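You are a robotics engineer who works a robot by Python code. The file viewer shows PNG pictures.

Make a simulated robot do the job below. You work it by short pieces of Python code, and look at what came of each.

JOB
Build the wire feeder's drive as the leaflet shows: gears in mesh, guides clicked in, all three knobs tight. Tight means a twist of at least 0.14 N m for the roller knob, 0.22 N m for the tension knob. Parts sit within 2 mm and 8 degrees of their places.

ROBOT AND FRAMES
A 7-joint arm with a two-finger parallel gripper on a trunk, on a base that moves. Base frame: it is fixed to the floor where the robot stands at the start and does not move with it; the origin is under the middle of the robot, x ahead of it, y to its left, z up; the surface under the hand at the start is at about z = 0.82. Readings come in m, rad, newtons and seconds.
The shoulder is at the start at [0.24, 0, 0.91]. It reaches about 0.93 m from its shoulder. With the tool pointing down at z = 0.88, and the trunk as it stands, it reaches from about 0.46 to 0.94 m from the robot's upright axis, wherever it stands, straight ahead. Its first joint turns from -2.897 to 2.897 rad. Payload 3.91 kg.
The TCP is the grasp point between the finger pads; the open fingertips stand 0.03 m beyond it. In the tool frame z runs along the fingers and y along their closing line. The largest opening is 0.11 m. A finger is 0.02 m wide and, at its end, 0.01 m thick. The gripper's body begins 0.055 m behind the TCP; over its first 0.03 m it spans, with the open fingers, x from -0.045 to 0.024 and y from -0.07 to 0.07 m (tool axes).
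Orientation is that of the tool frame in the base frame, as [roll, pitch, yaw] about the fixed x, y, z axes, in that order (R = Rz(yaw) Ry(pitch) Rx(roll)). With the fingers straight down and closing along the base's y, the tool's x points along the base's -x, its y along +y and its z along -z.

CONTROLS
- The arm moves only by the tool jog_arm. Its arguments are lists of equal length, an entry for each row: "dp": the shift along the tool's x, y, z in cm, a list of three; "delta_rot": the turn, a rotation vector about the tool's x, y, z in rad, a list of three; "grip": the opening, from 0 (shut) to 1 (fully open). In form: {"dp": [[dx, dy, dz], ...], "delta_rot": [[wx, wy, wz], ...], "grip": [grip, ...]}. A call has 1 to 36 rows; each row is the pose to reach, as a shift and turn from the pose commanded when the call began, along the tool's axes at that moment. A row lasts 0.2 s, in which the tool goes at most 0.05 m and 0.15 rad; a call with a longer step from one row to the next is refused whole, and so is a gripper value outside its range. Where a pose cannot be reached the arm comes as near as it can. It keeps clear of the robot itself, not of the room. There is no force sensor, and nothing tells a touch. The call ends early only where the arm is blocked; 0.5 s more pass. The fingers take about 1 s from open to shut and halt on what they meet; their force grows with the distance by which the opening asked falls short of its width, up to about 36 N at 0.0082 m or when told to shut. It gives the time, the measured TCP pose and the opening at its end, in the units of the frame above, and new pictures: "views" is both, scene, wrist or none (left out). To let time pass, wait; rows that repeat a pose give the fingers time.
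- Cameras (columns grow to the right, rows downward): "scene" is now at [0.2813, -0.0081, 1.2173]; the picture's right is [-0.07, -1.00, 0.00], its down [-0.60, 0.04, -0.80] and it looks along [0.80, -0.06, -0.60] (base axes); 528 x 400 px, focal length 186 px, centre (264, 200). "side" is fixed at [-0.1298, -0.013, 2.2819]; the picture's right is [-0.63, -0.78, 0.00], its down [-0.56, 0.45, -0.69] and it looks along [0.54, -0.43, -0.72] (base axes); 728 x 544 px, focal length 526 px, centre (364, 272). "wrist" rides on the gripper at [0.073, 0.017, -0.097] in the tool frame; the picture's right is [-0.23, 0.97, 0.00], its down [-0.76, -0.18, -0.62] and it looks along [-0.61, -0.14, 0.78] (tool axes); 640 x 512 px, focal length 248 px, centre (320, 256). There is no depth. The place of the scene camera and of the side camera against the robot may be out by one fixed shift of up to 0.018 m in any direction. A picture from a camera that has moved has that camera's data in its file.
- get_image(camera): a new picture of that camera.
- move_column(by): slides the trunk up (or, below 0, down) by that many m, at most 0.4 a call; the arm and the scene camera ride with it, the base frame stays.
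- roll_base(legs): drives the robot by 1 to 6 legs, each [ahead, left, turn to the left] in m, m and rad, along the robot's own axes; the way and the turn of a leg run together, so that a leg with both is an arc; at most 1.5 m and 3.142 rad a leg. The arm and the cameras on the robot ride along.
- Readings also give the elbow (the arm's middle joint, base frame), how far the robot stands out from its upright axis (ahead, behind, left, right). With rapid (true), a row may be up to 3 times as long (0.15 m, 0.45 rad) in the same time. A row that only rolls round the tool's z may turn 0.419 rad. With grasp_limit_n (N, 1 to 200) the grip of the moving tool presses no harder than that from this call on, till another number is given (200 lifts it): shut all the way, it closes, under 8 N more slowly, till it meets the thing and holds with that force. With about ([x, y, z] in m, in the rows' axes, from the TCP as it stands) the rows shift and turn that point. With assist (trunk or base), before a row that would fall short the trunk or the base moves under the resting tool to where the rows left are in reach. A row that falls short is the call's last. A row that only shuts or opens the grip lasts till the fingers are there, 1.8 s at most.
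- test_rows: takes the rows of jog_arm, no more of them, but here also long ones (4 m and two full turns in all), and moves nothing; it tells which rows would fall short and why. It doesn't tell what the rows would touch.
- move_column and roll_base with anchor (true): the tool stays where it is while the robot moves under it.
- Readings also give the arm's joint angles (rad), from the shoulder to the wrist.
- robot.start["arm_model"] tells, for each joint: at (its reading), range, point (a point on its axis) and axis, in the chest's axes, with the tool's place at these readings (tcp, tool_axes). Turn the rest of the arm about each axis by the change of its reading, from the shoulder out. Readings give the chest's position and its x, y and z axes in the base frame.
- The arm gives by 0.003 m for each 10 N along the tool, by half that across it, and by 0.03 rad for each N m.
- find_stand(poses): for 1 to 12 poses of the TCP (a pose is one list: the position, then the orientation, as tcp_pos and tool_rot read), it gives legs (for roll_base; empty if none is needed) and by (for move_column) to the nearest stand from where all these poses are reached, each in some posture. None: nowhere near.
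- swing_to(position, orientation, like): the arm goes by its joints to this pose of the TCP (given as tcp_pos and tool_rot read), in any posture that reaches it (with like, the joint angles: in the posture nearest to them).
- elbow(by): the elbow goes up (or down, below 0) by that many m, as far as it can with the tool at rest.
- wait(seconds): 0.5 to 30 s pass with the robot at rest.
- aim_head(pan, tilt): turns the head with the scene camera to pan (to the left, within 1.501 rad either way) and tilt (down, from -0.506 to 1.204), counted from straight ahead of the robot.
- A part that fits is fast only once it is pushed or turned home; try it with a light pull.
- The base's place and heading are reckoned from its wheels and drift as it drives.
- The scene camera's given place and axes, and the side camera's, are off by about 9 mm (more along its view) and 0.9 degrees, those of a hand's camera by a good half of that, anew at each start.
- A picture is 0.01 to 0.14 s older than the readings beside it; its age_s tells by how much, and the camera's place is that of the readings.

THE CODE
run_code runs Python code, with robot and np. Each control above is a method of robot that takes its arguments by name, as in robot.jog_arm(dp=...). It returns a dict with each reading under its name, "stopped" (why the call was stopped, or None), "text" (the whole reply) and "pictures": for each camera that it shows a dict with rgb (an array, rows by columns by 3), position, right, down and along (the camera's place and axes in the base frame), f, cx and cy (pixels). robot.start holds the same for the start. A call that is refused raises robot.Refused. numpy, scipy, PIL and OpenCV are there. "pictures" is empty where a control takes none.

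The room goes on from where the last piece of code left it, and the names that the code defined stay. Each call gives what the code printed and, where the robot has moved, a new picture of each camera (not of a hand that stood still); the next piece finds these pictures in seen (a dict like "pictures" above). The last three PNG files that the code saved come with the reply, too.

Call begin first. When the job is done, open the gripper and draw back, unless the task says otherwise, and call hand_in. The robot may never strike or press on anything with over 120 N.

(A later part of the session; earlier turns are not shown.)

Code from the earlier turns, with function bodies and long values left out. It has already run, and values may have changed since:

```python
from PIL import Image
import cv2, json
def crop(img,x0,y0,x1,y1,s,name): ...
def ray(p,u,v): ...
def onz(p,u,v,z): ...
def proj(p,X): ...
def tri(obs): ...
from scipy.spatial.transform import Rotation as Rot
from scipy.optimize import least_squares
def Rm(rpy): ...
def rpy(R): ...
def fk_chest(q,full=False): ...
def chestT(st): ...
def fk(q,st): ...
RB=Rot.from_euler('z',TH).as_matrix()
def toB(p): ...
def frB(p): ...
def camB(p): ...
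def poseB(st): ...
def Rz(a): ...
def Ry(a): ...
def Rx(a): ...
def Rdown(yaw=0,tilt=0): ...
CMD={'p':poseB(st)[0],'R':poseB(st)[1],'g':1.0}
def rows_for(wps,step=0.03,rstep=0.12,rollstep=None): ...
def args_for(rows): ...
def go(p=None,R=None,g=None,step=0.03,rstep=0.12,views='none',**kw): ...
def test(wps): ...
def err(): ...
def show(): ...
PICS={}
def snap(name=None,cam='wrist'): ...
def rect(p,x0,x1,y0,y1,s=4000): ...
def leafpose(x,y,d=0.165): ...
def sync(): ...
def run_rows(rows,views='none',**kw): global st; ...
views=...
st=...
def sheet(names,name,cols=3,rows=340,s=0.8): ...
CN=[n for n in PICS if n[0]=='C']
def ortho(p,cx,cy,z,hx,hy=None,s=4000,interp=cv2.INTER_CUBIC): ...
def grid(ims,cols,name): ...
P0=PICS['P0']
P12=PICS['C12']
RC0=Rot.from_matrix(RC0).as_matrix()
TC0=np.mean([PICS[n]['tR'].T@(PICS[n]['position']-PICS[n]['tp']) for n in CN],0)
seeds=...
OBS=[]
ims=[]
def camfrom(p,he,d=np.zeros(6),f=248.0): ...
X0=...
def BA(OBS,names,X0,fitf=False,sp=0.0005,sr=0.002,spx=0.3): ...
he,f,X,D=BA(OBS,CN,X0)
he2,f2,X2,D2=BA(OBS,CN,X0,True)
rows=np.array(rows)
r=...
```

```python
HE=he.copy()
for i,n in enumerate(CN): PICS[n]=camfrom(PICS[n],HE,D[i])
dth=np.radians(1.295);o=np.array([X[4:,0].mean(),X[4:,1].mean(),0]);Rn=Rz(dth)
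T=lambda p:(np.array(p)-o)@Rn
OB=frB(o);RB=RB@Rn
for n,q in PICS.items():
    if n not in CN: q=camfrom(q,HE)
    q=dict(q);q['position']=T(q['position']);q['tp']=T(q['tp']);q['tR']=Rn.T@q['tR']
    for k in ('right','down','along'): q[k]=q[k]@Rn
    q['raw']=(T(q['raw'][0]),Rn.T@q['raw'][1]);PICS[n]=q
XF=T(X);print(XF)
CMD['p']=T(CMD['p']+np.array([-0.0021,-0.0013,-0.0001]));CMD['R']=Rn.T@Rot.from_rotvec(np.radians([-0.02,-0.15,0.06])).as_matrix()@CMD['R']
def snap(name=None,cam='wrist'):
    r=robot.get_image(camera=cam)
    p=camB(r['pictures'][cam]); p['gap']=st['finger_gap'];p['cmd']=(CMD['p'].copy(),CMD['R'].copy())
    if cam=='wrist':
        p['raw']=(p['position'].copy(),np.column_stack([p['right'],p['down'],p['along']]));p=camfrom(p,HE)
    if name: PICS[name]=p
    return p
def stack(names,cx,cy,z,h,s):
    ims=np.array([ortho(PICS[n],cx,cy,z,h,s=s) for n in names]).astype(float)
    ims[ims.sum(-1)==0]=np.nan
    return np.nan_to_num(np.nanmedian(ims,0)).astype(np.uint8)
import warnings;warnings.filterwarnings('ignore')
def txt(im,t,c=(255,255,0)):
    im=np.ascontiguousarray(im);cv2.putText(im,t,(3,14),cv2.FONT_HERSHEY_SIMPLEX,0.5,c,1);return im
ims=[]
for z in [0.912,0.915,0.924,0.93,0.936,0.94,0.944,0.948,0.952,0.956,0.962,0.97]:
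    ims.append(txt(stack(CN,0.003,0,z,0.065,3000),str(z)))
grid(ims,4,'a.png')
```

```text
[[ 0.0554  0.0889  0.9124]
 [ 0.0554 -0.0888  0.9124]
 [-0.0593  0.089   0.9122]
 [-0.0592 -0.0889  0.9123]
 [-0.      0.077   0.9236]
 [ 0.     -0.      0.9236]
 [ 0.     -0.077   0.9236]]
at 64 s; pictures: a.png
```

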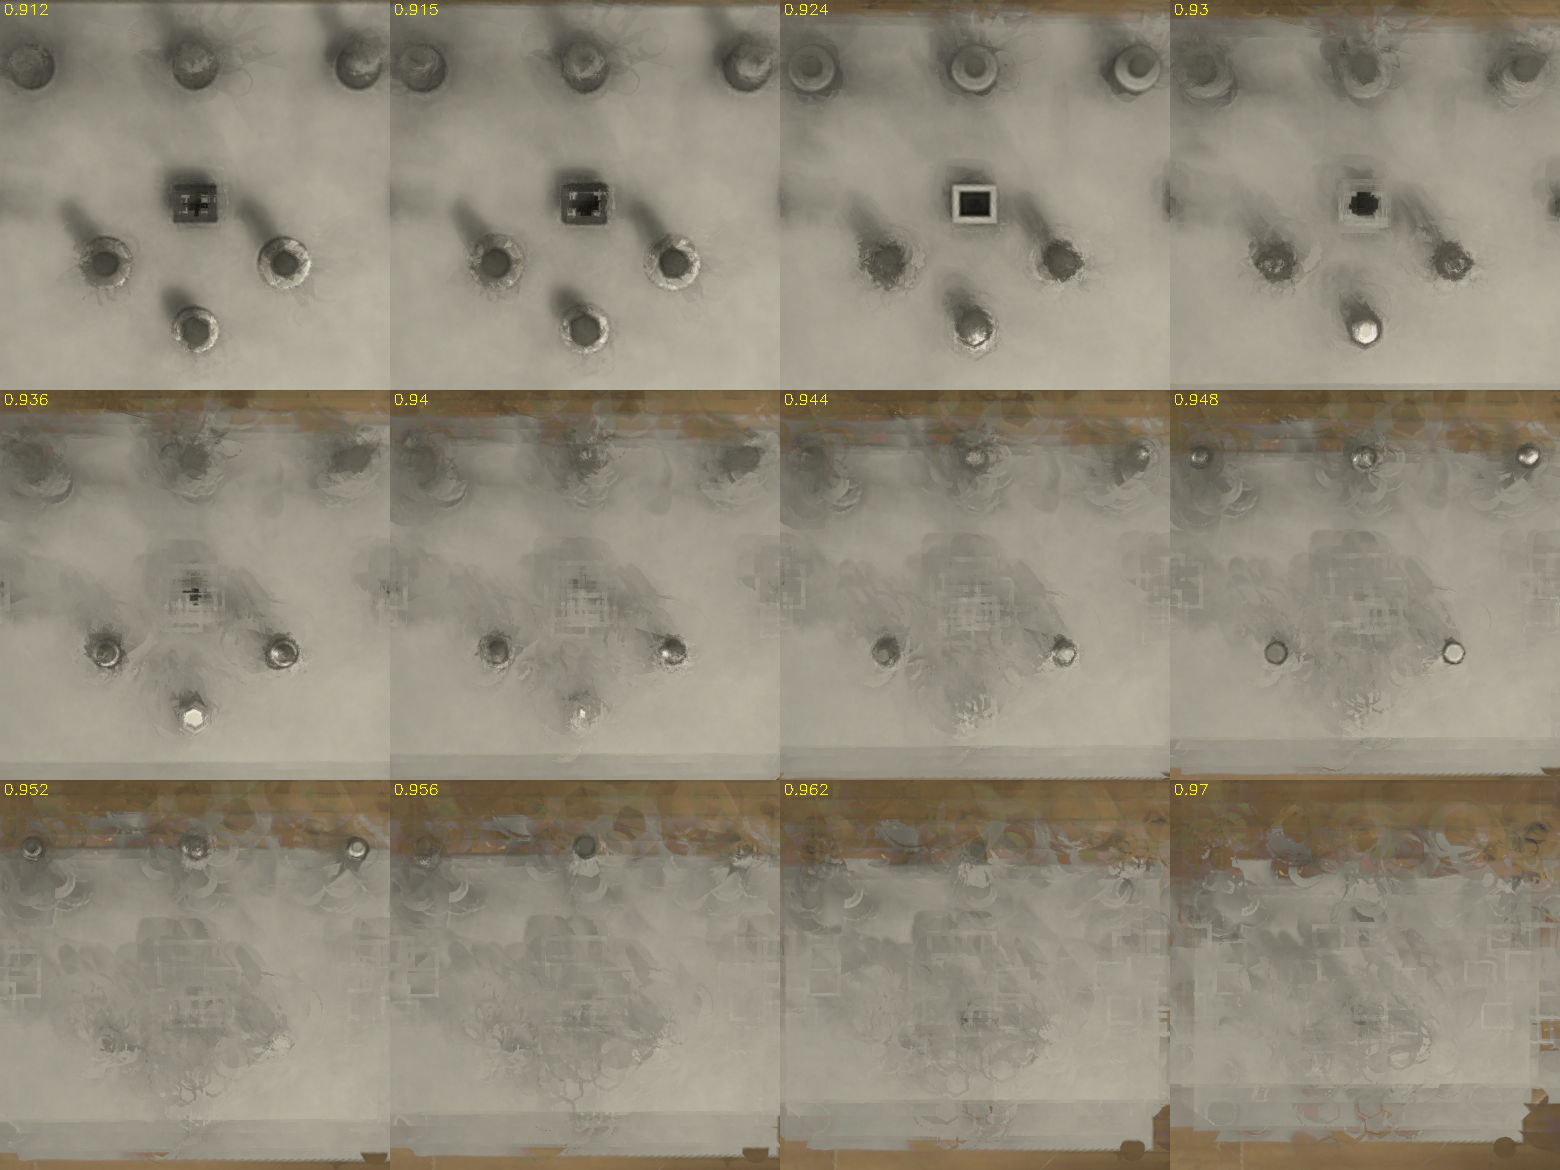

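```python
def cross(im,s,step=0.005,c=(0,255,255)):
    im=np.ascontiguousarray(im);h,w=im.shape[:2]
    for k in range(-10,11):
        for (x,y) in ((w/2-.5+k*step*s,h/2-.5),(w/2-.5,h/2-.5+k*step*s)):
            cv2.circle(im,(int(round(x)),int(round(y))),1,c,-1)
    return im
ims=[]
for (cx,cy,zs) in [(-0.0425,0,[0.913,0.914,0.933,0.934,0.935,0.936]),(-0.0197,0.0297,[0.913,0.914,0.936,0.946,0.947,0.948]),(-0.0197,-0.0297,[0.913,0.914,0.936,0.946,0.947,0.948]),(0.0455,0,[0.923,0.924,0.925,0.955,0.956,0.957]),(0.0455,-0.054,[0.923,0.924,0.925,0.950,0.951,0.952])]:
    for z in zs: ims.append(txt(cross(stack(CN,cx,cy,z,0.01,12000),12000),str(z)))
grid(ims,6,'a.png')
```

```text
at 64 s; pictures: a.png
```

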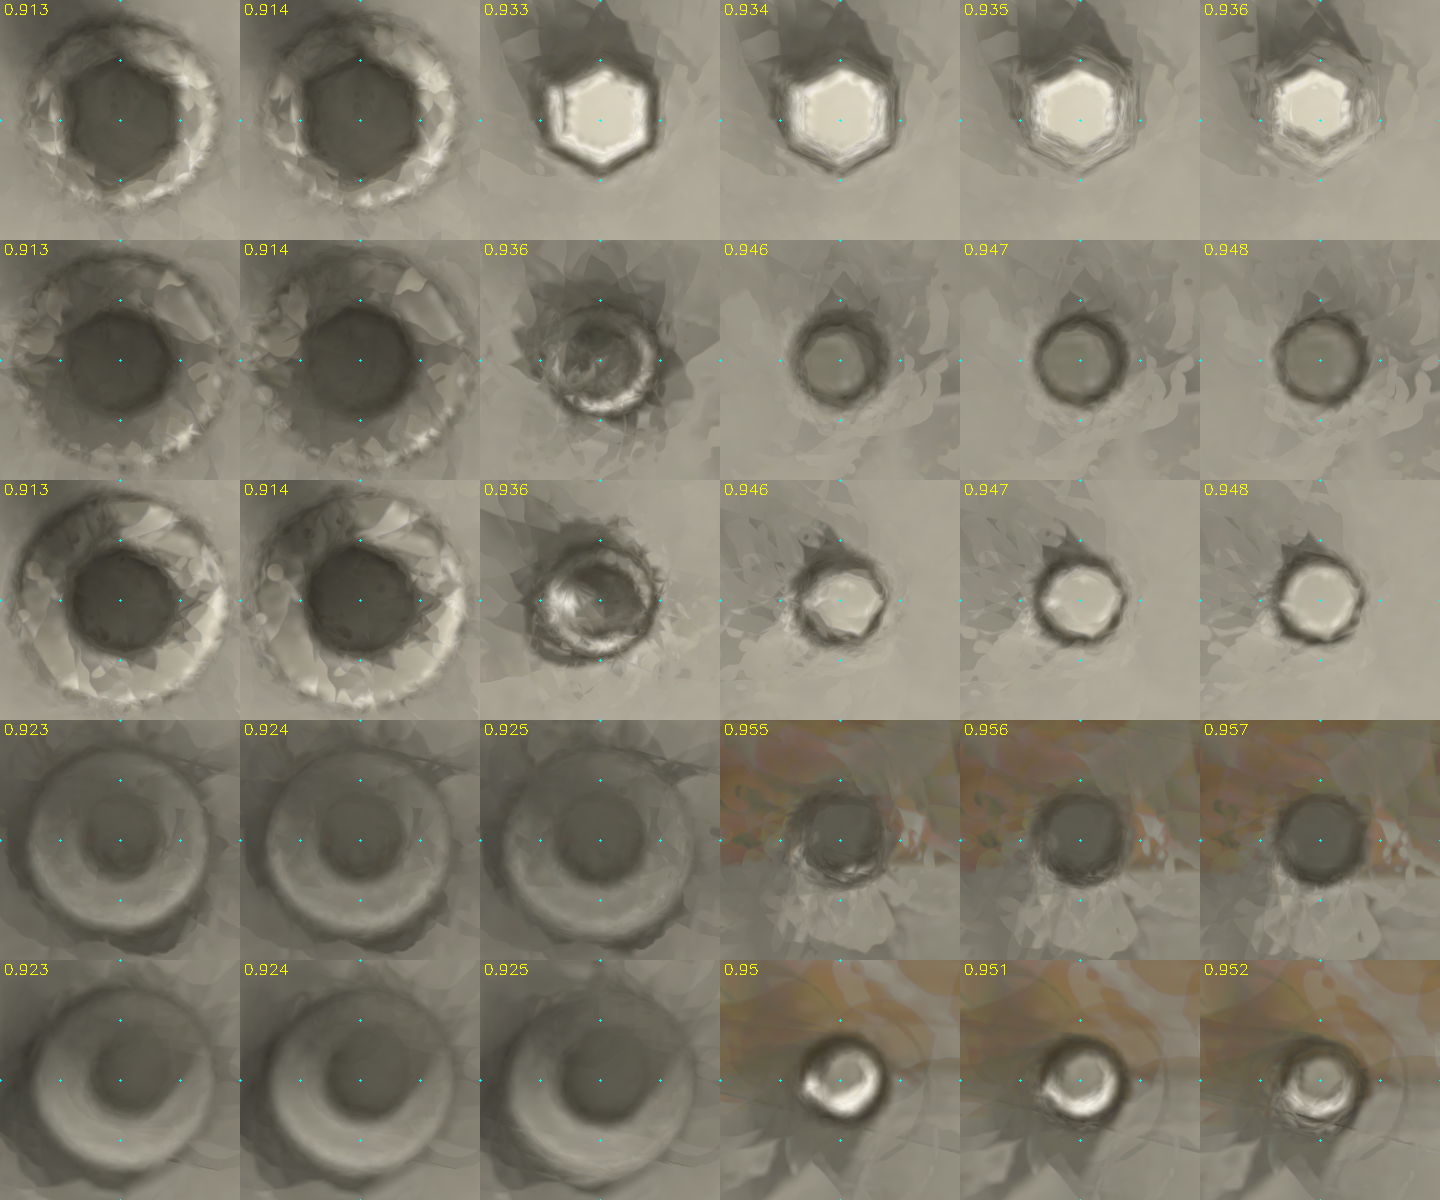

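```python
def visit(views,prefix,start=0):
    global st
    names=[]
    for i,(y,t,pp) in enumerate(views):
        wp=[(pp,Rdown(y,t),None)]
        tx=test(wp)
        if 'every row' not in tx: print(i,tx);continue
        run_rows(rows_for(wp)); st=robot.wait(seconds=0.5); show(); n='%s%d'%(prefix,i+start);snap(n);names.append(n)
    return names
DN=visit([(-180,0,[0.12,0.04,1.0]),(-180,0,[0.14,0.04,0.93]),(-180,0,[0.14,-0.04,0.93]),(-180,0,[0.14,-0.09,0.93]),(-150,0,[0.2,-0.08,0.94]),(-90,0,[0.2,-0.08,0.97]),(-90,0,[0.16,0.03,0.99]),(-30,0,[0.21,0.04,0.95]),(0,0,[0.22,-0.03,0.93]),(0,0,[0.22,-0.1,0.93])],'D')
sheet(DN,'a.png')
```

```text
t 67.5 p [0.1199 0.0407 1.0014] err mm [-0.1  0.7  1.4] deg [-0.21  0.06 -0.38] gap 0.1099 q [0.079, 1.778, -1.56, 1.286, -1.375, 1.642, 1.199]
t 69.0 p [0.1417 0.0413 0.9303] err mm [1.7 1.3 0.3] deg [-0.21  0.06 -0.38] gap 0.1099 q [0.056, 1.684, -1.634, 1.232, -1.443, 1.553, 1.154]
t 70.5 p [ 0.1405 -0.0389  0.9298] err mm [ 0.5  1.1 -0.2] deg [-0.15 -0.    0.14] gap 0.1099 q [0.271, 1.663, -1.606, 1.428, -1.477, 1.553, 1.129]
t 71.7 p [ 0.1421 -0.0897  0.9292] err mm [ 2.1  0.3 -0.8] deg [-0.15 -0.    0.14] gap 0.1099 q [0.394, 1.67, -1.6, 1.51, -1.473, 1.548, 1.087]
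t 73.7 p [ 0.2006 -0.0803  0.9401] err mm [ 0.6 -0.3  0.1] deg [-0.14  0.18  0.05] gap 0.1099 q [0.26, 1.662, -1.595, 1.206, -1.478, 1.585, 0.4]
t 76.3 p [ 0.2002 -0.0787  0.9711] err mm [0.2 1.3 1.1] deg [-0.11 -0.15 -0.02] gap 0.1099 q [0.26, 1.691, -1.55, 1.203, -1.471, 1.632, -0.644]
t 78.1 p [0.16   0.0311 0.9911] err mm [0.  1.1 1.1] deg [-0.17 -0.26 -0.14] gap 0.1099 q [0.049, 1.721, -1.546, 1.147, -1.449, 1.655, -0.487]
t 80.9 p [0.2101 0.0413 0.9486] err mm [ 0.1  1.3 -1.4] deg [-0.11 -0.27 -0.02] gap 0.1099 q [-0.096, 1.651, -1.578, 0.819, -1.511, 1.62, -1.724]
t 82.7 p [ 0.2225 -0.0291  0.9296] err mm [ 2.5  0.9 -0.4] deg [ 0.09 -0.11 -0.17] gap 0.1099 q [0.087, 1.625, -1.578, 0.984, -1.52, 1.592, -2.264]
t 84.2 p [ 0.222  -0.0985  0.9296] err mm [ 2.   1.5 -0.4] deg [ 0.09 -0.11 -0.17] gap 0.1099 q [0.26, 1.628, -1.576, 1.131, -1.517, 1.588, -2.29]
at 84 s; pictures: scene, wrist, side, a.png
```

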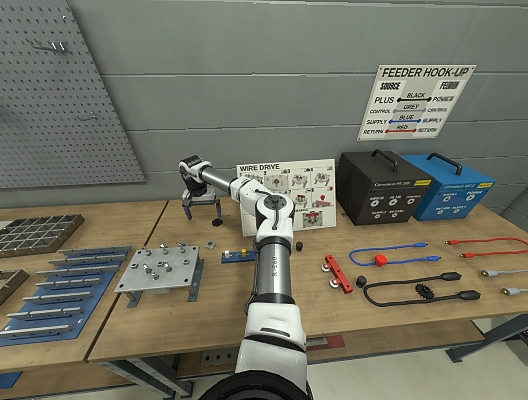

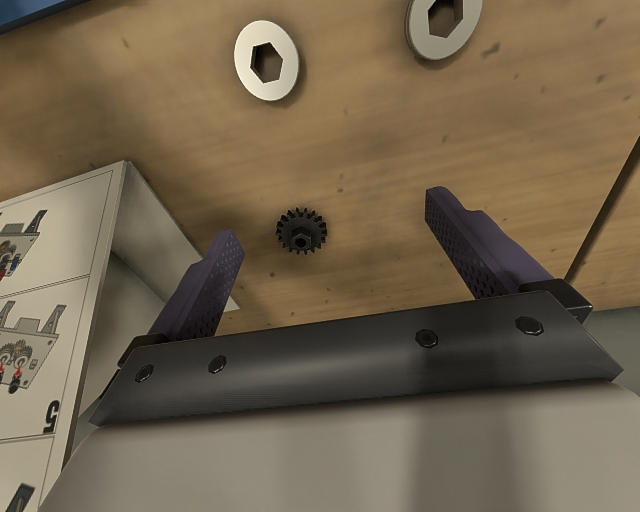

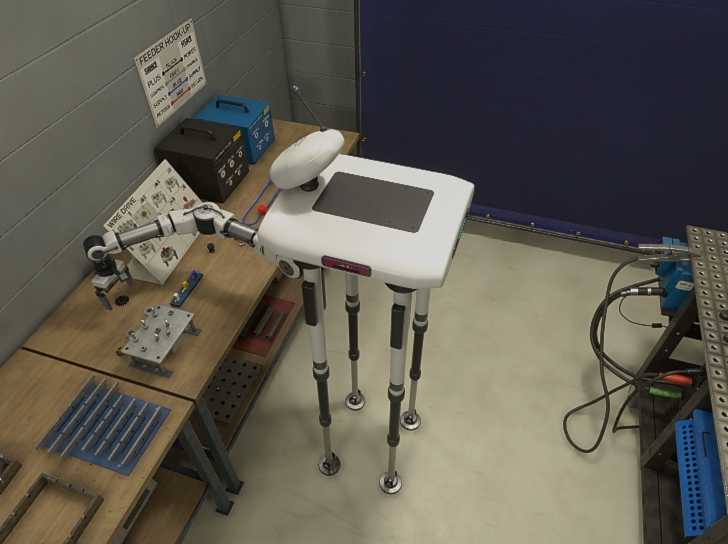

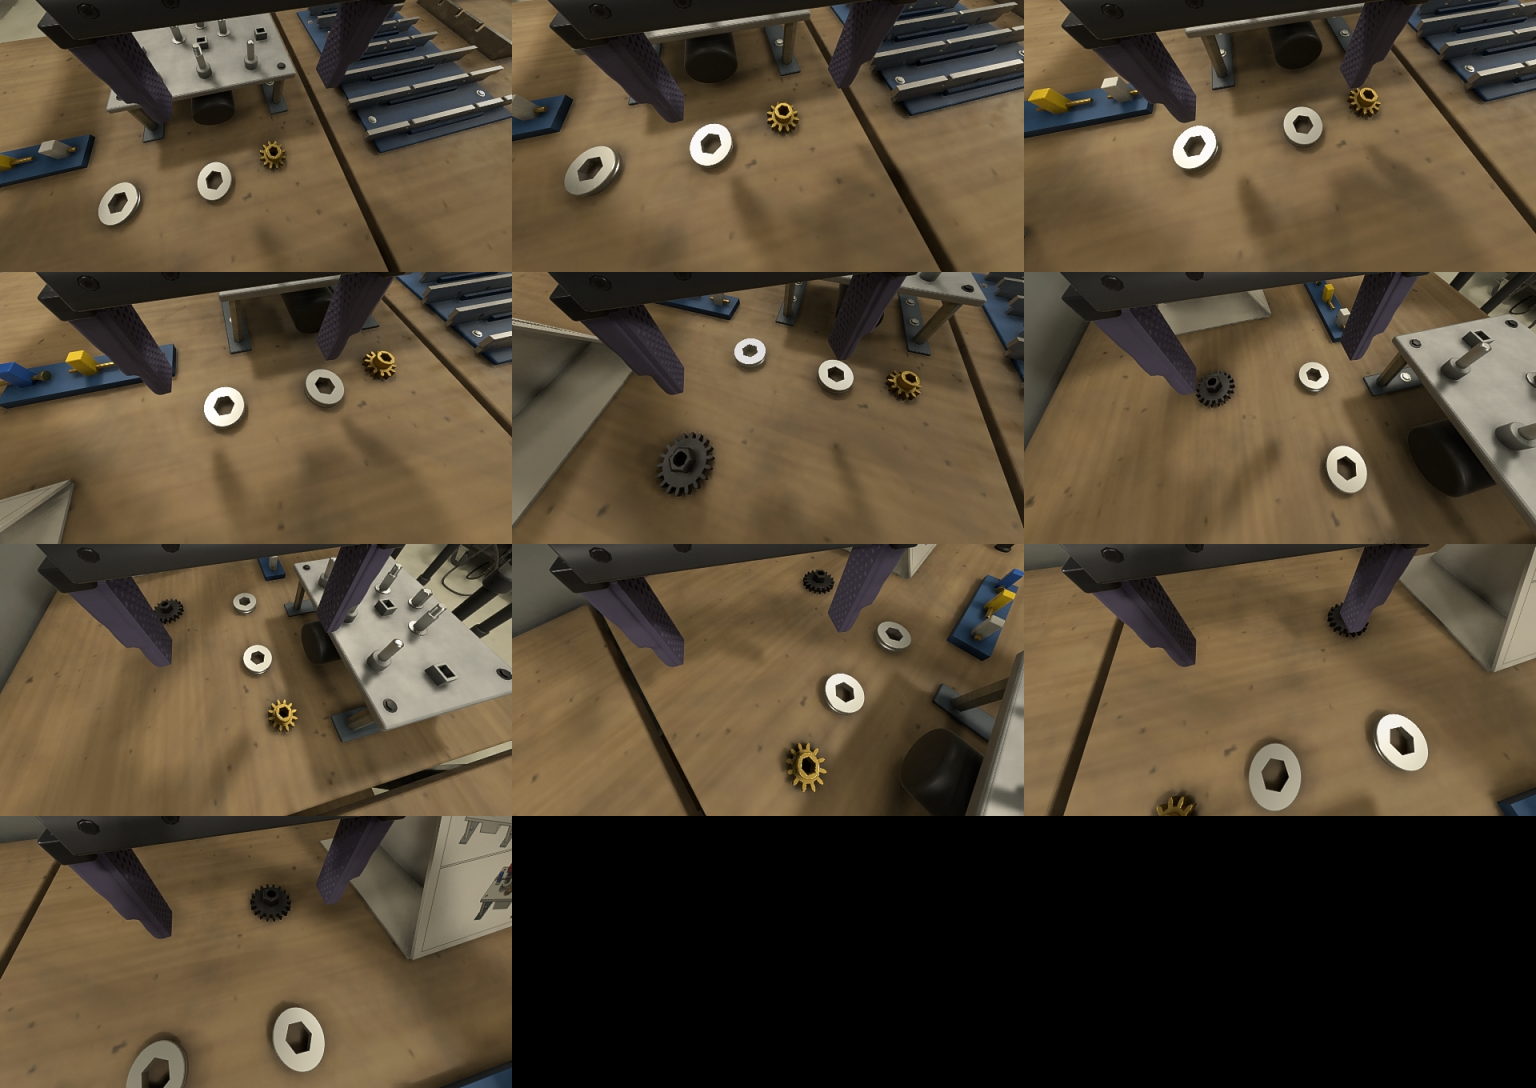

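```python
def gray(im): return cv2.cvtColor(im,cv2.COLOR_RGB2GRAY).astype(np.float32)
FM=np.full((512,640),255,np.uint8)
cv2.fillPoly(FM,[np.array([(0,512),(0,440),(85,420),(115,345),(150,320),(190,260),(220,224),(240,226),(250,255),(222,325),(470,292),(420,222),(421,184),(447,181),(470,203),(490,208),(560,274),(598,300),(595,322),(640,375),(640,512)],np.int32)],0)
def orthomask(p,cx,cy,z,hx,hy,s):
    q=dict(p);q['rgb']=FM;return ortho(q,cx,cy,z,hx,hy,s,cv2.INTER_NEAREST)
def knots(names,cx,cy,z,hx,hy,s=2000):
    # dark small blobs on the wood
    out={}
    for n in names:
        p=PICS[n];im=ortho(p,cx,cy,z,hx,hy,s);g=np.log(gray(im)+5);m=orthomask(p,cx,cy,z,hx,hy,s)
        f=im.astype(float);wood=((f[...,0]>f[...,2]*1.35)&(f[...,0]<f[...,2]*2.6)&(f[...,0]>f[...,1]*1.12)&(f[...,0]>45)&(m>0)).astype(np.uint8)
        wood=cv2.erode(wood,np.ones((19,19),np.uint8))
        d=cv2.GaussianBlur(g,(0,0),5)-cv2.GaussianBlur(g,(0,0),2.2)
        pk=(d==cv2.dilate(d,np.ones((13,13))))&(d>0.028)&(wood>0)
        L=[]
        for v,u in zip(*np.nonzero(pk)):
            if min(u,v)<3 or u>d.shape[1]-3 or v>d.shape[0]-3: continue
            du=0.5*(d[v,u-1]-d[v,u+1])/(d[v,u-1]-2*d[v,u]+d[v,u+1]);dv=0.5*(d[v-1,u]-d[v+1,u])/(d[v-1,u]-2*d[v,u]+d[v+1,u])
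            X=np.array([cx+((d.shape[0]-1)/2-v-dv)/s,cy+((d.shape[1]-1)/2-u-du)/s,z]);L.append((X,proj(p,X)))
        out[n]=L
    return out
def tracks(K,tol=0.003,minn=3):
    TR=[]
    for n,L in K.items():
        for X,uv in L:
            for t in TR:
                if np.linalg.norm(np.mean([a[2] for a in t],0)-X)<tol and n not in [a[0] for a in t]: t.append((n,uv,X));break
            else: TR.append([(n,uv,X)])
    return [t for t in TR if len(t)>=minn]
def align(names,cx,cy,hx,hy,z0=0.82,fixz=False,minn=3):
    TR=tracks(knots(names,cx,cy,z0,hx,hy),minn=minn);nX=len(TR);print('tracks',nX)
    by={n:[(k,a[1]) for k,t in enumerate(TR) for a in t if a[0]==n] for n in names};print([len(by[n]) for n in names])
    def un(x): return x[0],x[1:1+2*nX].reshape(-1,2),x[1+2*nX:].reshape(-1,6)
    def res(x):
        z,XY,D=un(x);out=[];X=np.c_[XY,np.full(nX,z)]
        for i,n in enumerate(names):
            if by[n]:
                q=camfrom(PICS[n],HE,D[i]);out.append(((proj(q,X[[k for k,uv in by[n]]])-np.array([uv for k,uv in by[n]]))/0.2).ravel())
        out+=[(D[:,:3]/0.0006).ravel(),(D[:,3:]/0.001).ravel(),[(z-z0)/(1e-5 if fixz else 0.01)]];return np.concatenate(out)
    x0=np.r_[z0,np.array([np.mean([a[2][:2] for a in t],0) for t in TR]).ravel(),np.zeros(6*len(names))]
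    s=least_squares(res,x0,x_scale='jac',max_nfev=10);s=least_squares(res,s.x,x_scale='jac',loss='soft_l1',max_nfev=30)
    z,XY,D=un(s.x);r=res(s.x)[:-6*len(names)-1]*0.2;print('z',z,'med px',np.median(abs(r)));print(np.c_[D[:,:3]*1000,np.degrees(D[:,3:])].round(2))
    for i,n in enumerate(names): PICS[n]=camfrom(PICS[n],HE,D[i])
    return z,XY
zb,KN=align(DN,0.2,-0.05,0.14,0.19)
grid([txt(stack(DN,0.2,-0.04,z,0.125,2500),str(z)) for z in (0.83,0.84)],2,'a.png')
```

```text
tracks 36
[25, 25, 23, 20, 28, 17, 30, 21, 18, 13]
z 0.8209426685717035 med px 0.05565491003441991
[[ 1.9   0.19  0.43  0.   -0.01 -0.04]
 [ 0.85 -0.22  0.21  0.06 -0.03  0.  ]
 [ 0.38 -0.4  -0.07  0.    0.   -0.01]
 [ 0.26 -0.36  0.3   0.   -0.02 -0.04]
 [-0.31  0.44 -0.3  -0.01  0.05  0.01]
 [-0.15  0.61 -0.57 -0.01  0.01  0.01]
 [-0.82  0.06 -0.23 -0.    0.02  0.05]
 [-0.98 -0.4  -0.21 -0.07  0.01 -0.01]
 [-0.21 -0.39  0.09 -0.01  0.    0.05]
 [-0.01  0.79  0.28  0.   -0.01 -0.02]]
at 84 s; pictures: a.png
```

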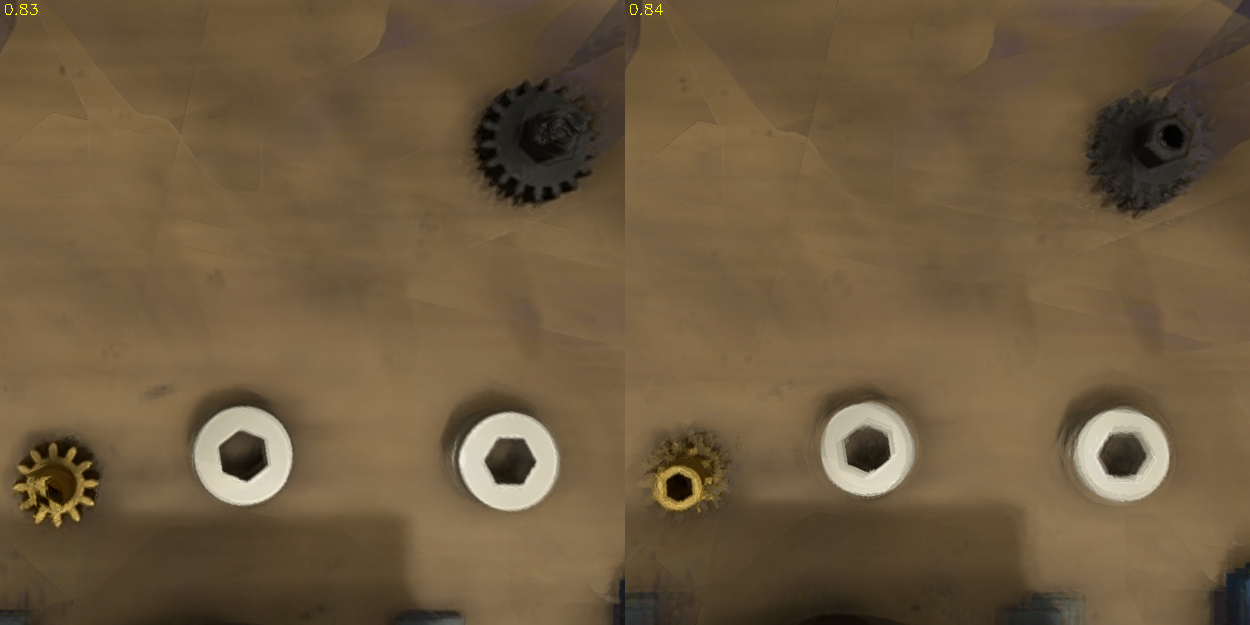

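```python
def gain(im,k): return np.clip(im.astype(float)*k,0,255).astype(np.uint8)
ims=[]
for (cx,cy,zs,k,nm) in [(0.1312,0.063,[0.830,0.831,0.842,0.843,0.844],1.2,DN),(0.143,-0.012,[0.831,0.832,0.833,0.834,0.835],1,DN),(0.141,-0.1185,[0.831,0.832,0.833,0.834,0.835],1,DN),(0.269,-0.131,[0.830,0.831,0.842,0.843,0.844],2.5,['D4','D5','D7','D9'])]:
    for z in zs: ims.append(txt(cross(gain(stack(nm,cx,cy,z,0.026,6000),k),6000),str(z)))
grid(ims,5,'a.png')
ims=[]
for n in ['D1','D3','D4','D7']:
    p=PICS[n];u,v=proj(p,[0.1312,0.063,0.833]).astype(int);ims.append(cv2.resize(p['rgb'][v-40:v+40,u-40:u+40][::-1,::-1],None,fx=4.5,fy=4.5,interpolation=cv2.INTER_CUBIC))
for n in ['D4','D5','D7','D9']:
    p=PICS[n];u,v=proj(p,[0.269,-0.131,0.833]).astype(int);ims.append(gain(cv2.resize(p['rgb'][v-40:v+40,u-40:u+40][::-1,::-1],None,fx=4.5,fy=4.5,interpolation=cv2.INTER_CUBIC),2.2))
grid(ims,4,'b.png')
```

```text
at 84 s; pictures: a.png, b.png
```

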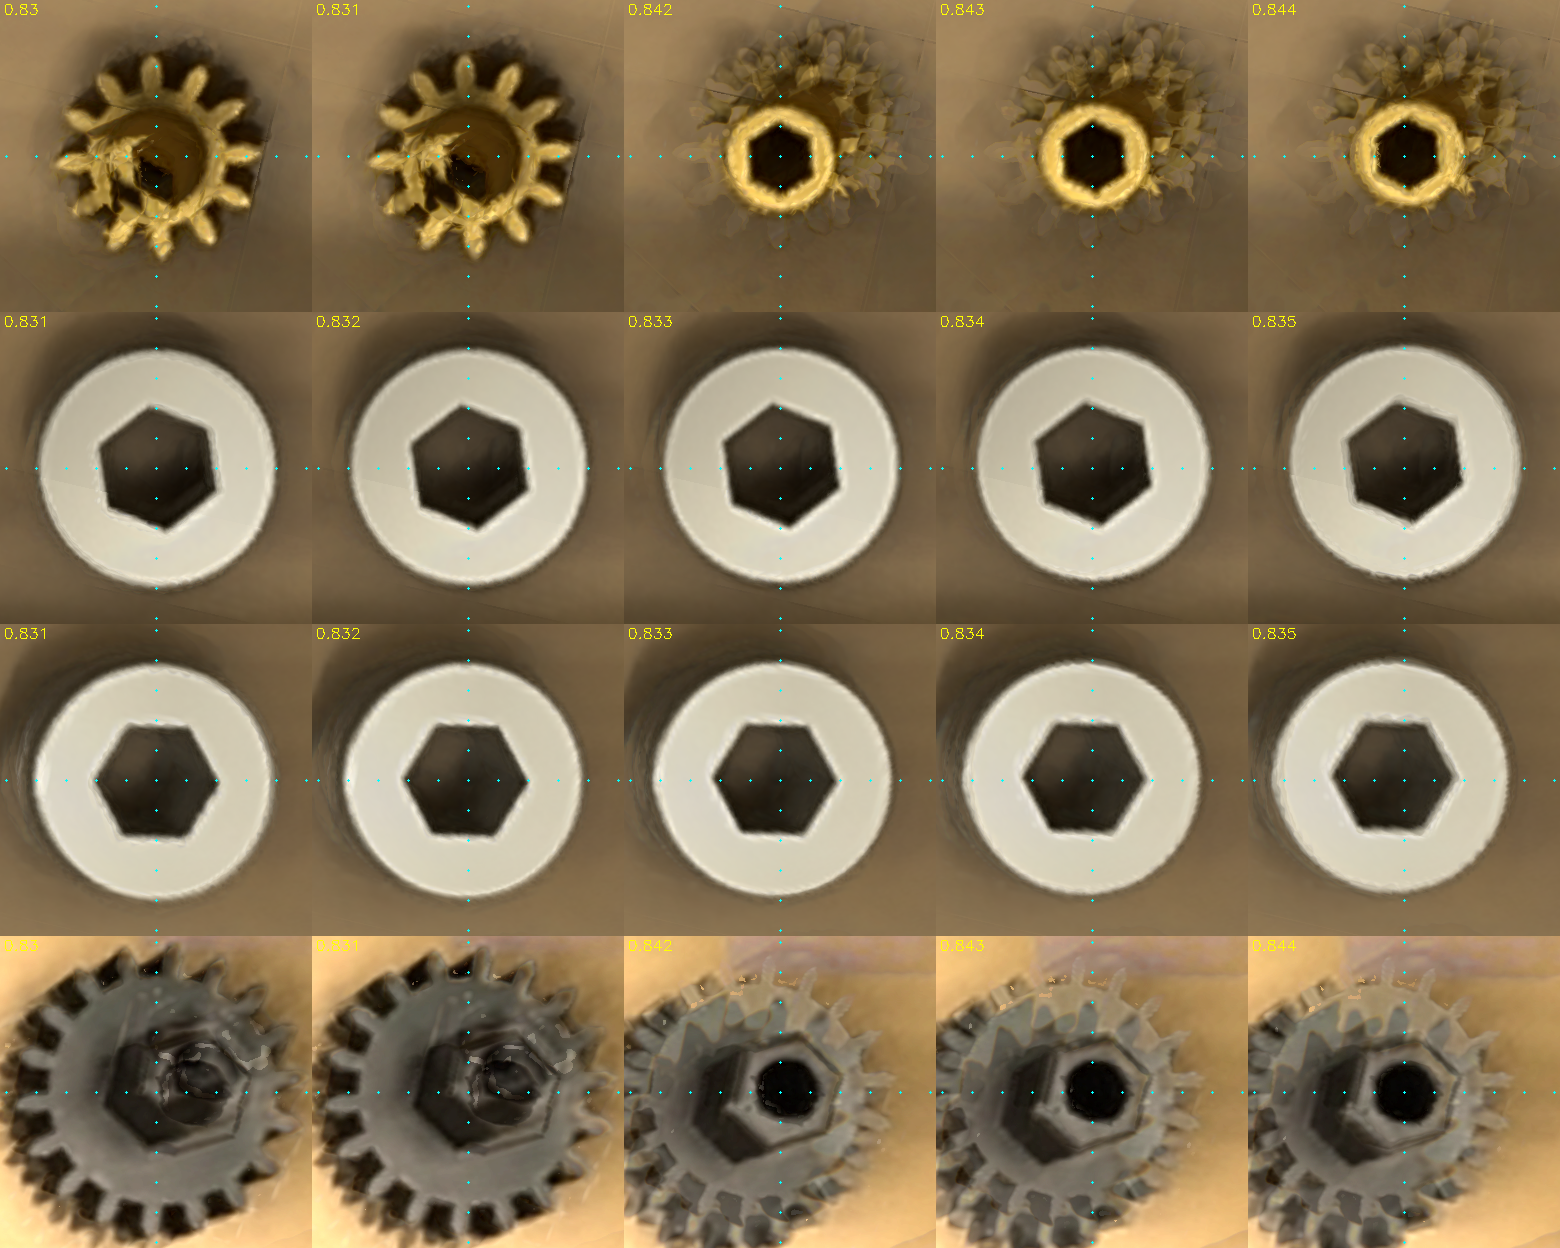

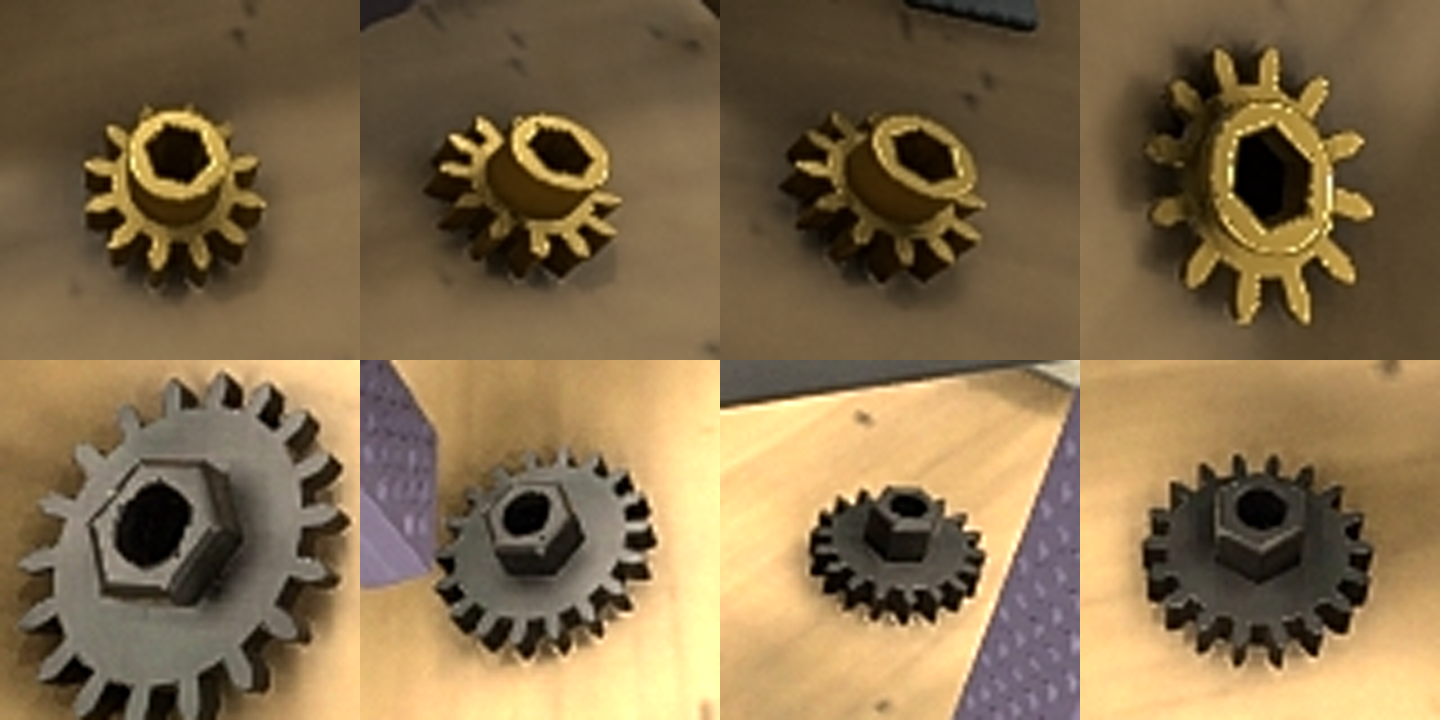

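```python
def grip(g,n=1,**kw): return run_rows([(CMD['p'],CMD['R'],g)]*n,**kw)
go([0.2,-0.06,0.93],Rdown(0))
for g in (0.6,0.3,0.16,0.0):
    grip(g);st=robot.wait(seconds=0.5);snap('F%d'%(g*100));print(st['finger_gap'])
def toolcam(p):
    q=dict(p);Rc=RC0@Rot.from_rotvec(HE[3:6]).as_matrix();q.update(position=TC0+HE[:3],right=Rc[:,0],down=Rc[:,1],along=Rc[:,2]);return q
def zoom(p,u0,v0,u1,v1,s,k=1,flip=False):
    im=gain(cv2.resize(p['rgb'][v0:v1,u0:u1],None,fx=s,fy=s,interpolation=cv2.INTER_CUBIC),k);return np.ascontiguousarray(im)
def draw(im,p,pts,u0,v0,s,c=(255,255,0),closed=True):
    uv=(proj(p,np.array(pts))-[u0,v0])*s-0.5
    cv2.polylines(im,[np.round(uv*16).astype(np.int32)],closed,c,1,cv2.LINE_AA,4);return im
ims=[]
for n in ['D9','F60','F30','F16','F0']:
    p=PICS[n];q=toolcam(p);im=zoom(p,190,160,490,340,2.6,1.6)
    for sg in (1,-1):
        y=sg*p['gap']/2;draw(im,q,[[0.01,y,-0.03],[0.01,y,0.03],[-0.01,y,0.03],[-0.01,y,-0.03]],190,160,2.6,closed=False)
    ims.append(im)
grid(ims,2,'a.png')
```

```text
0.0663
0.0333
0.0173
0.0002
at 90 s; pictures: scene, wrist, side, a.png
```

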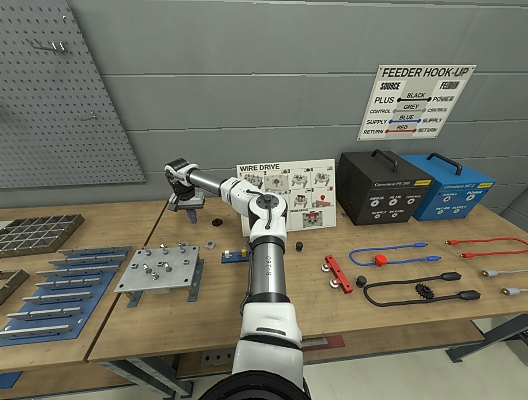

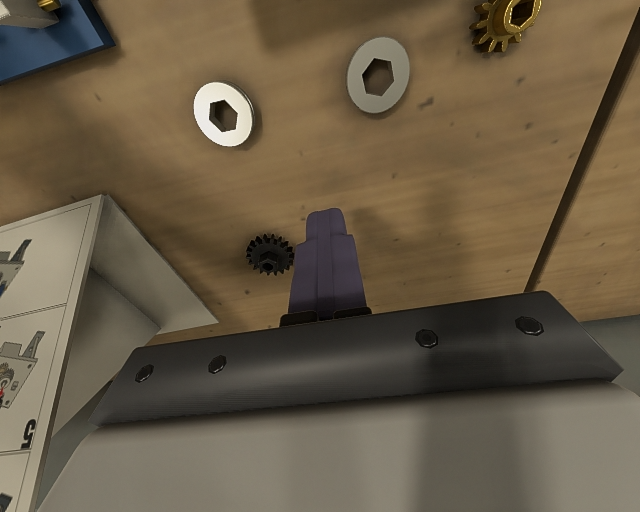

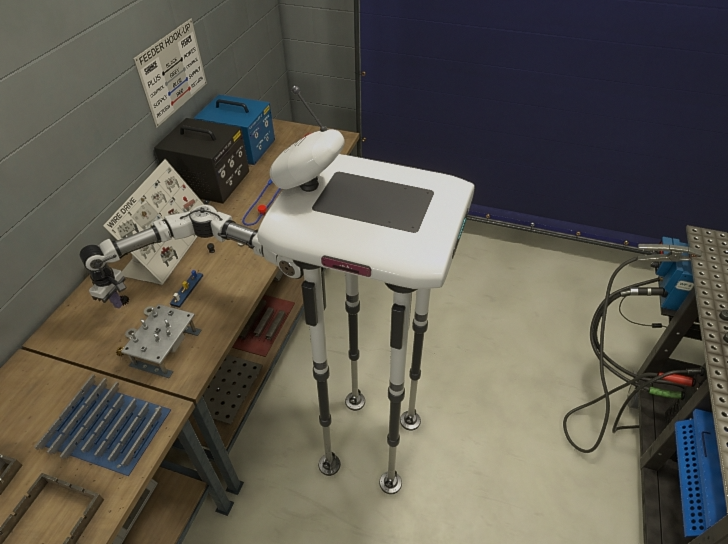

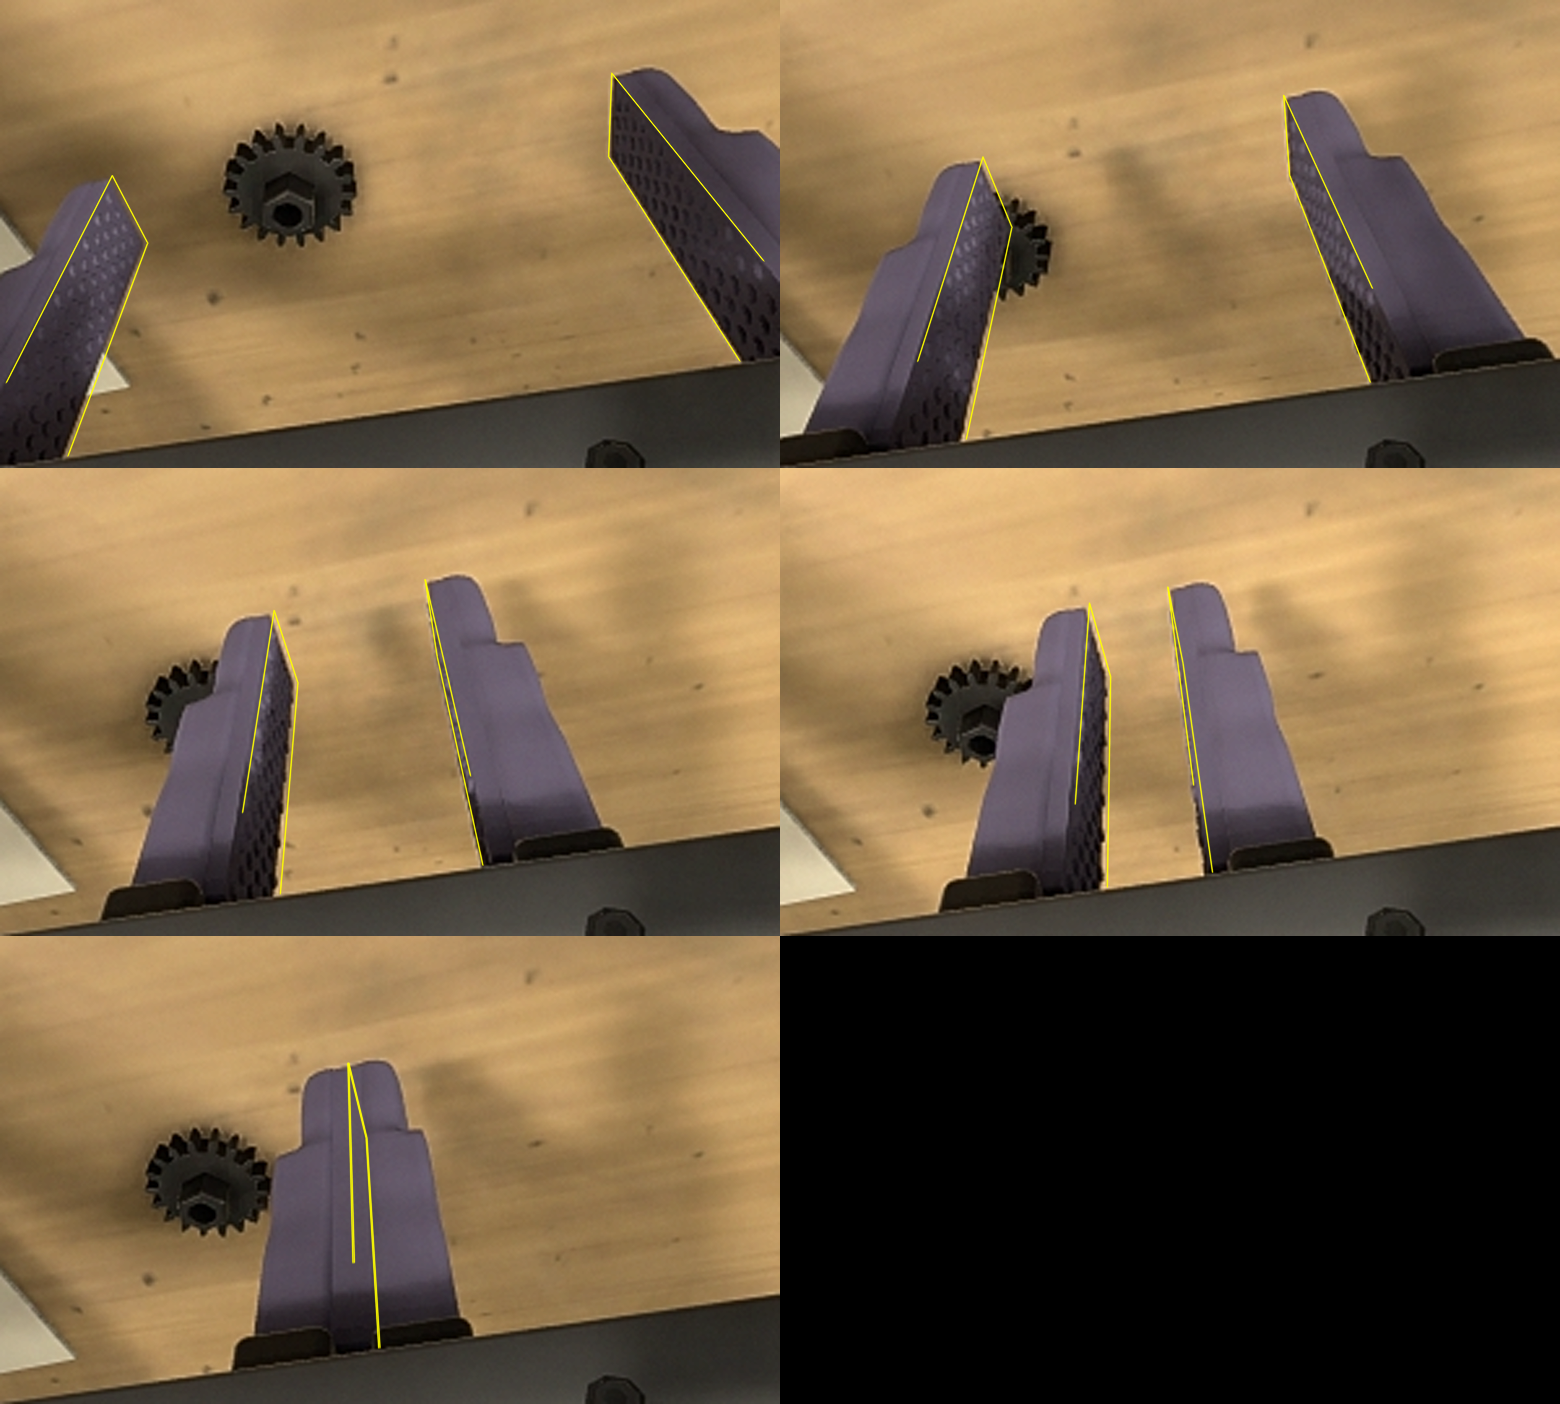

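```python
def fine(p,R=None,g=None,step=0.01,**kw):
    global st
    r=go(p,R,g,step=step,**kw); st=robot.wait(seconds=0.5); return st
def pnp_knots(p,KN,z=0.8209,tol=0.0025):
    PICS['_']=p;c=p['tp']
    L=knots(['_'],c[0],c[1],z,0.16,0.19)['_'];XX=[];U=[]
    for X,uv in L:
        d=np.linalg.norm(KN-X[:2],axis=1);k=d.argmin()
        if d[k]<tol: XX.append([*KN[k],z]);U.append(uv)
    XX=np.array(XX);U=np.array(U)
    f=lambda d:np.r_[((proj(camfrom(p,HE,d),XX)-U)/0.2).ravel(),d[:3]/0.0007,d[3:]/0.001]
    s=least_squares(f,np.zeros(6),x_scale='jac',loss='soft_l1');print('knots',len(XX),'d',(s.x[:3]*1000).round(2))
    return camfrom(p,HE,s.x)
def perr(p):
    print('tool',p['tp'],'minus cmd mm',((p['tp']-p['cmd'][0])*1000).round(2),'deg',np.degrees(Rot.from_matrix(p['tR']@p['cmd'][1].T).as_rotvec()).round(2))
go([0.17,-0.0,0.97],Rdown(-90),0.3);go([0.135,0.063,0.97],Rdown(-177))
fine([0.1312,0.063,0.89]);p=pnp_knots(snap('a'),KN);perr(p)
e=p['tp']-CMD['p']
fine(np.array([0.1312,0.063,0.8628])-e,step=0.006);p=pnp_knots(snap('a'),KN);perr(p);show()
Image.fromarray(zoom(p,240,160,420,300,5,1.4)).save('a.png')
```

```text
knots 12 d [-0.66 -1.83  0.95]
tool [0.1315 0.062  0.8899] minus cmd mm [ 0.34 -0.99 -0.12] deg [-0.04  0.18  0.29]
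knots 15 d [-0.06 -0.79 -0.13]
tool [0.1318 0.0634 0.8634] minus cmd mm [ 0.92 -0.59  0.5 ] deg [-0.19  0.18  0.29]
t 101.1 p [0.1328 0.0645 0.862 ] err mm [ 1.9  0.5 -0.9] deg [-0.22  0.22  0.29] gap 0.033 q [-0.002, 1.573, -1.689, 1.201, -1.525, 1.464, 1.119]
at 101 s; pictures: scene, wrist, side, a.png
```

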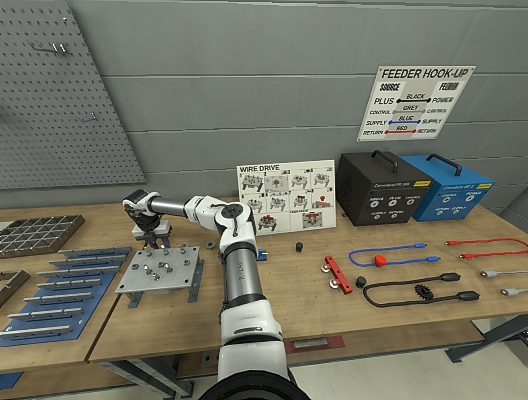

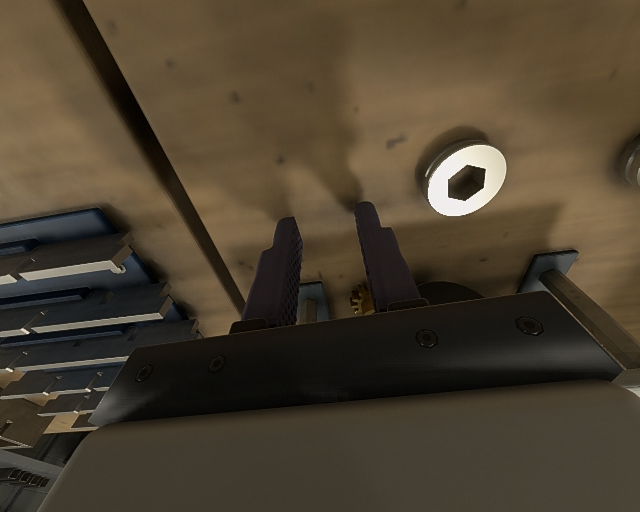

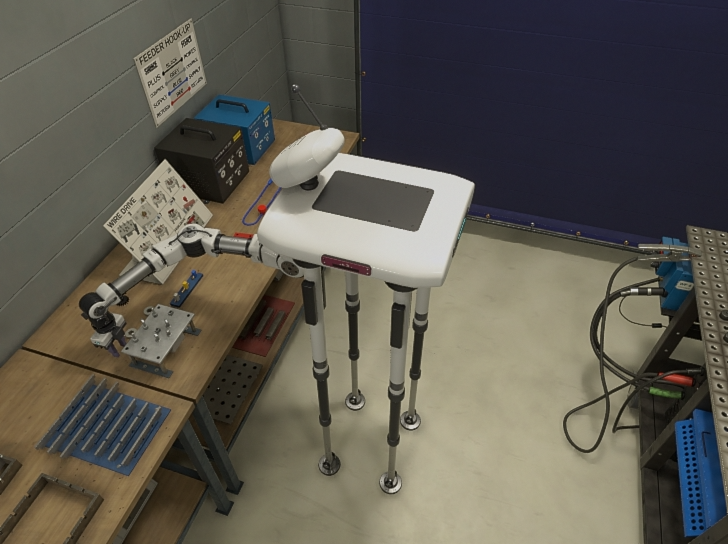

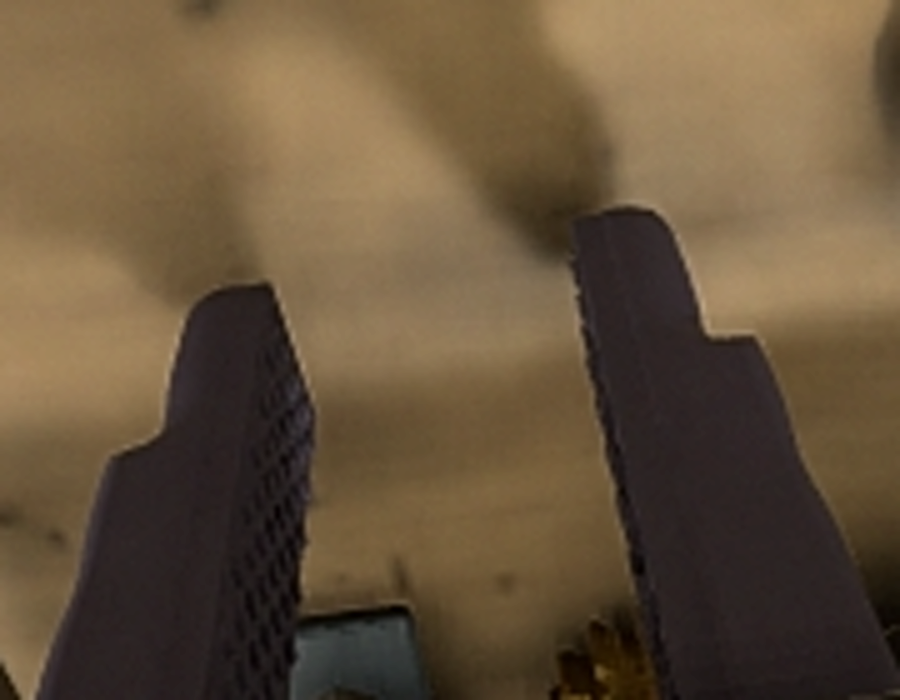

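```python
pa=p
print(onz(p,360,298,0.83),onz(p,465,180,0.833),proj(p,np.array([0.1312,0.063,0.84])))
Image.fromarray(zoom(p,300,250,420,330,8,2.5)).save('a.png')
fine([0.14,0.063,0.92],step=0.01);p=snap('a2');show()
Image.fromarray(zoom(p,200,150,520,350,4,1.5)).save('b.png')
```

```text
[0.0599 0.0487 0.83  ] [ 0.1457 -0.0112  0.833 ] [328.6059 230.667 ]
t 103.2 p [0.1407 0.0635 0.9204] err mm [0.7 0.5 0.4] deg [-0.1   0.17 -0.11] gap 0.033 q [-0.003, 1.646, -1.642, 1.173, -1.473, 1.538, 1.101]
at 103 s; pictures: scene, wrist, side, a.png, b.png
```

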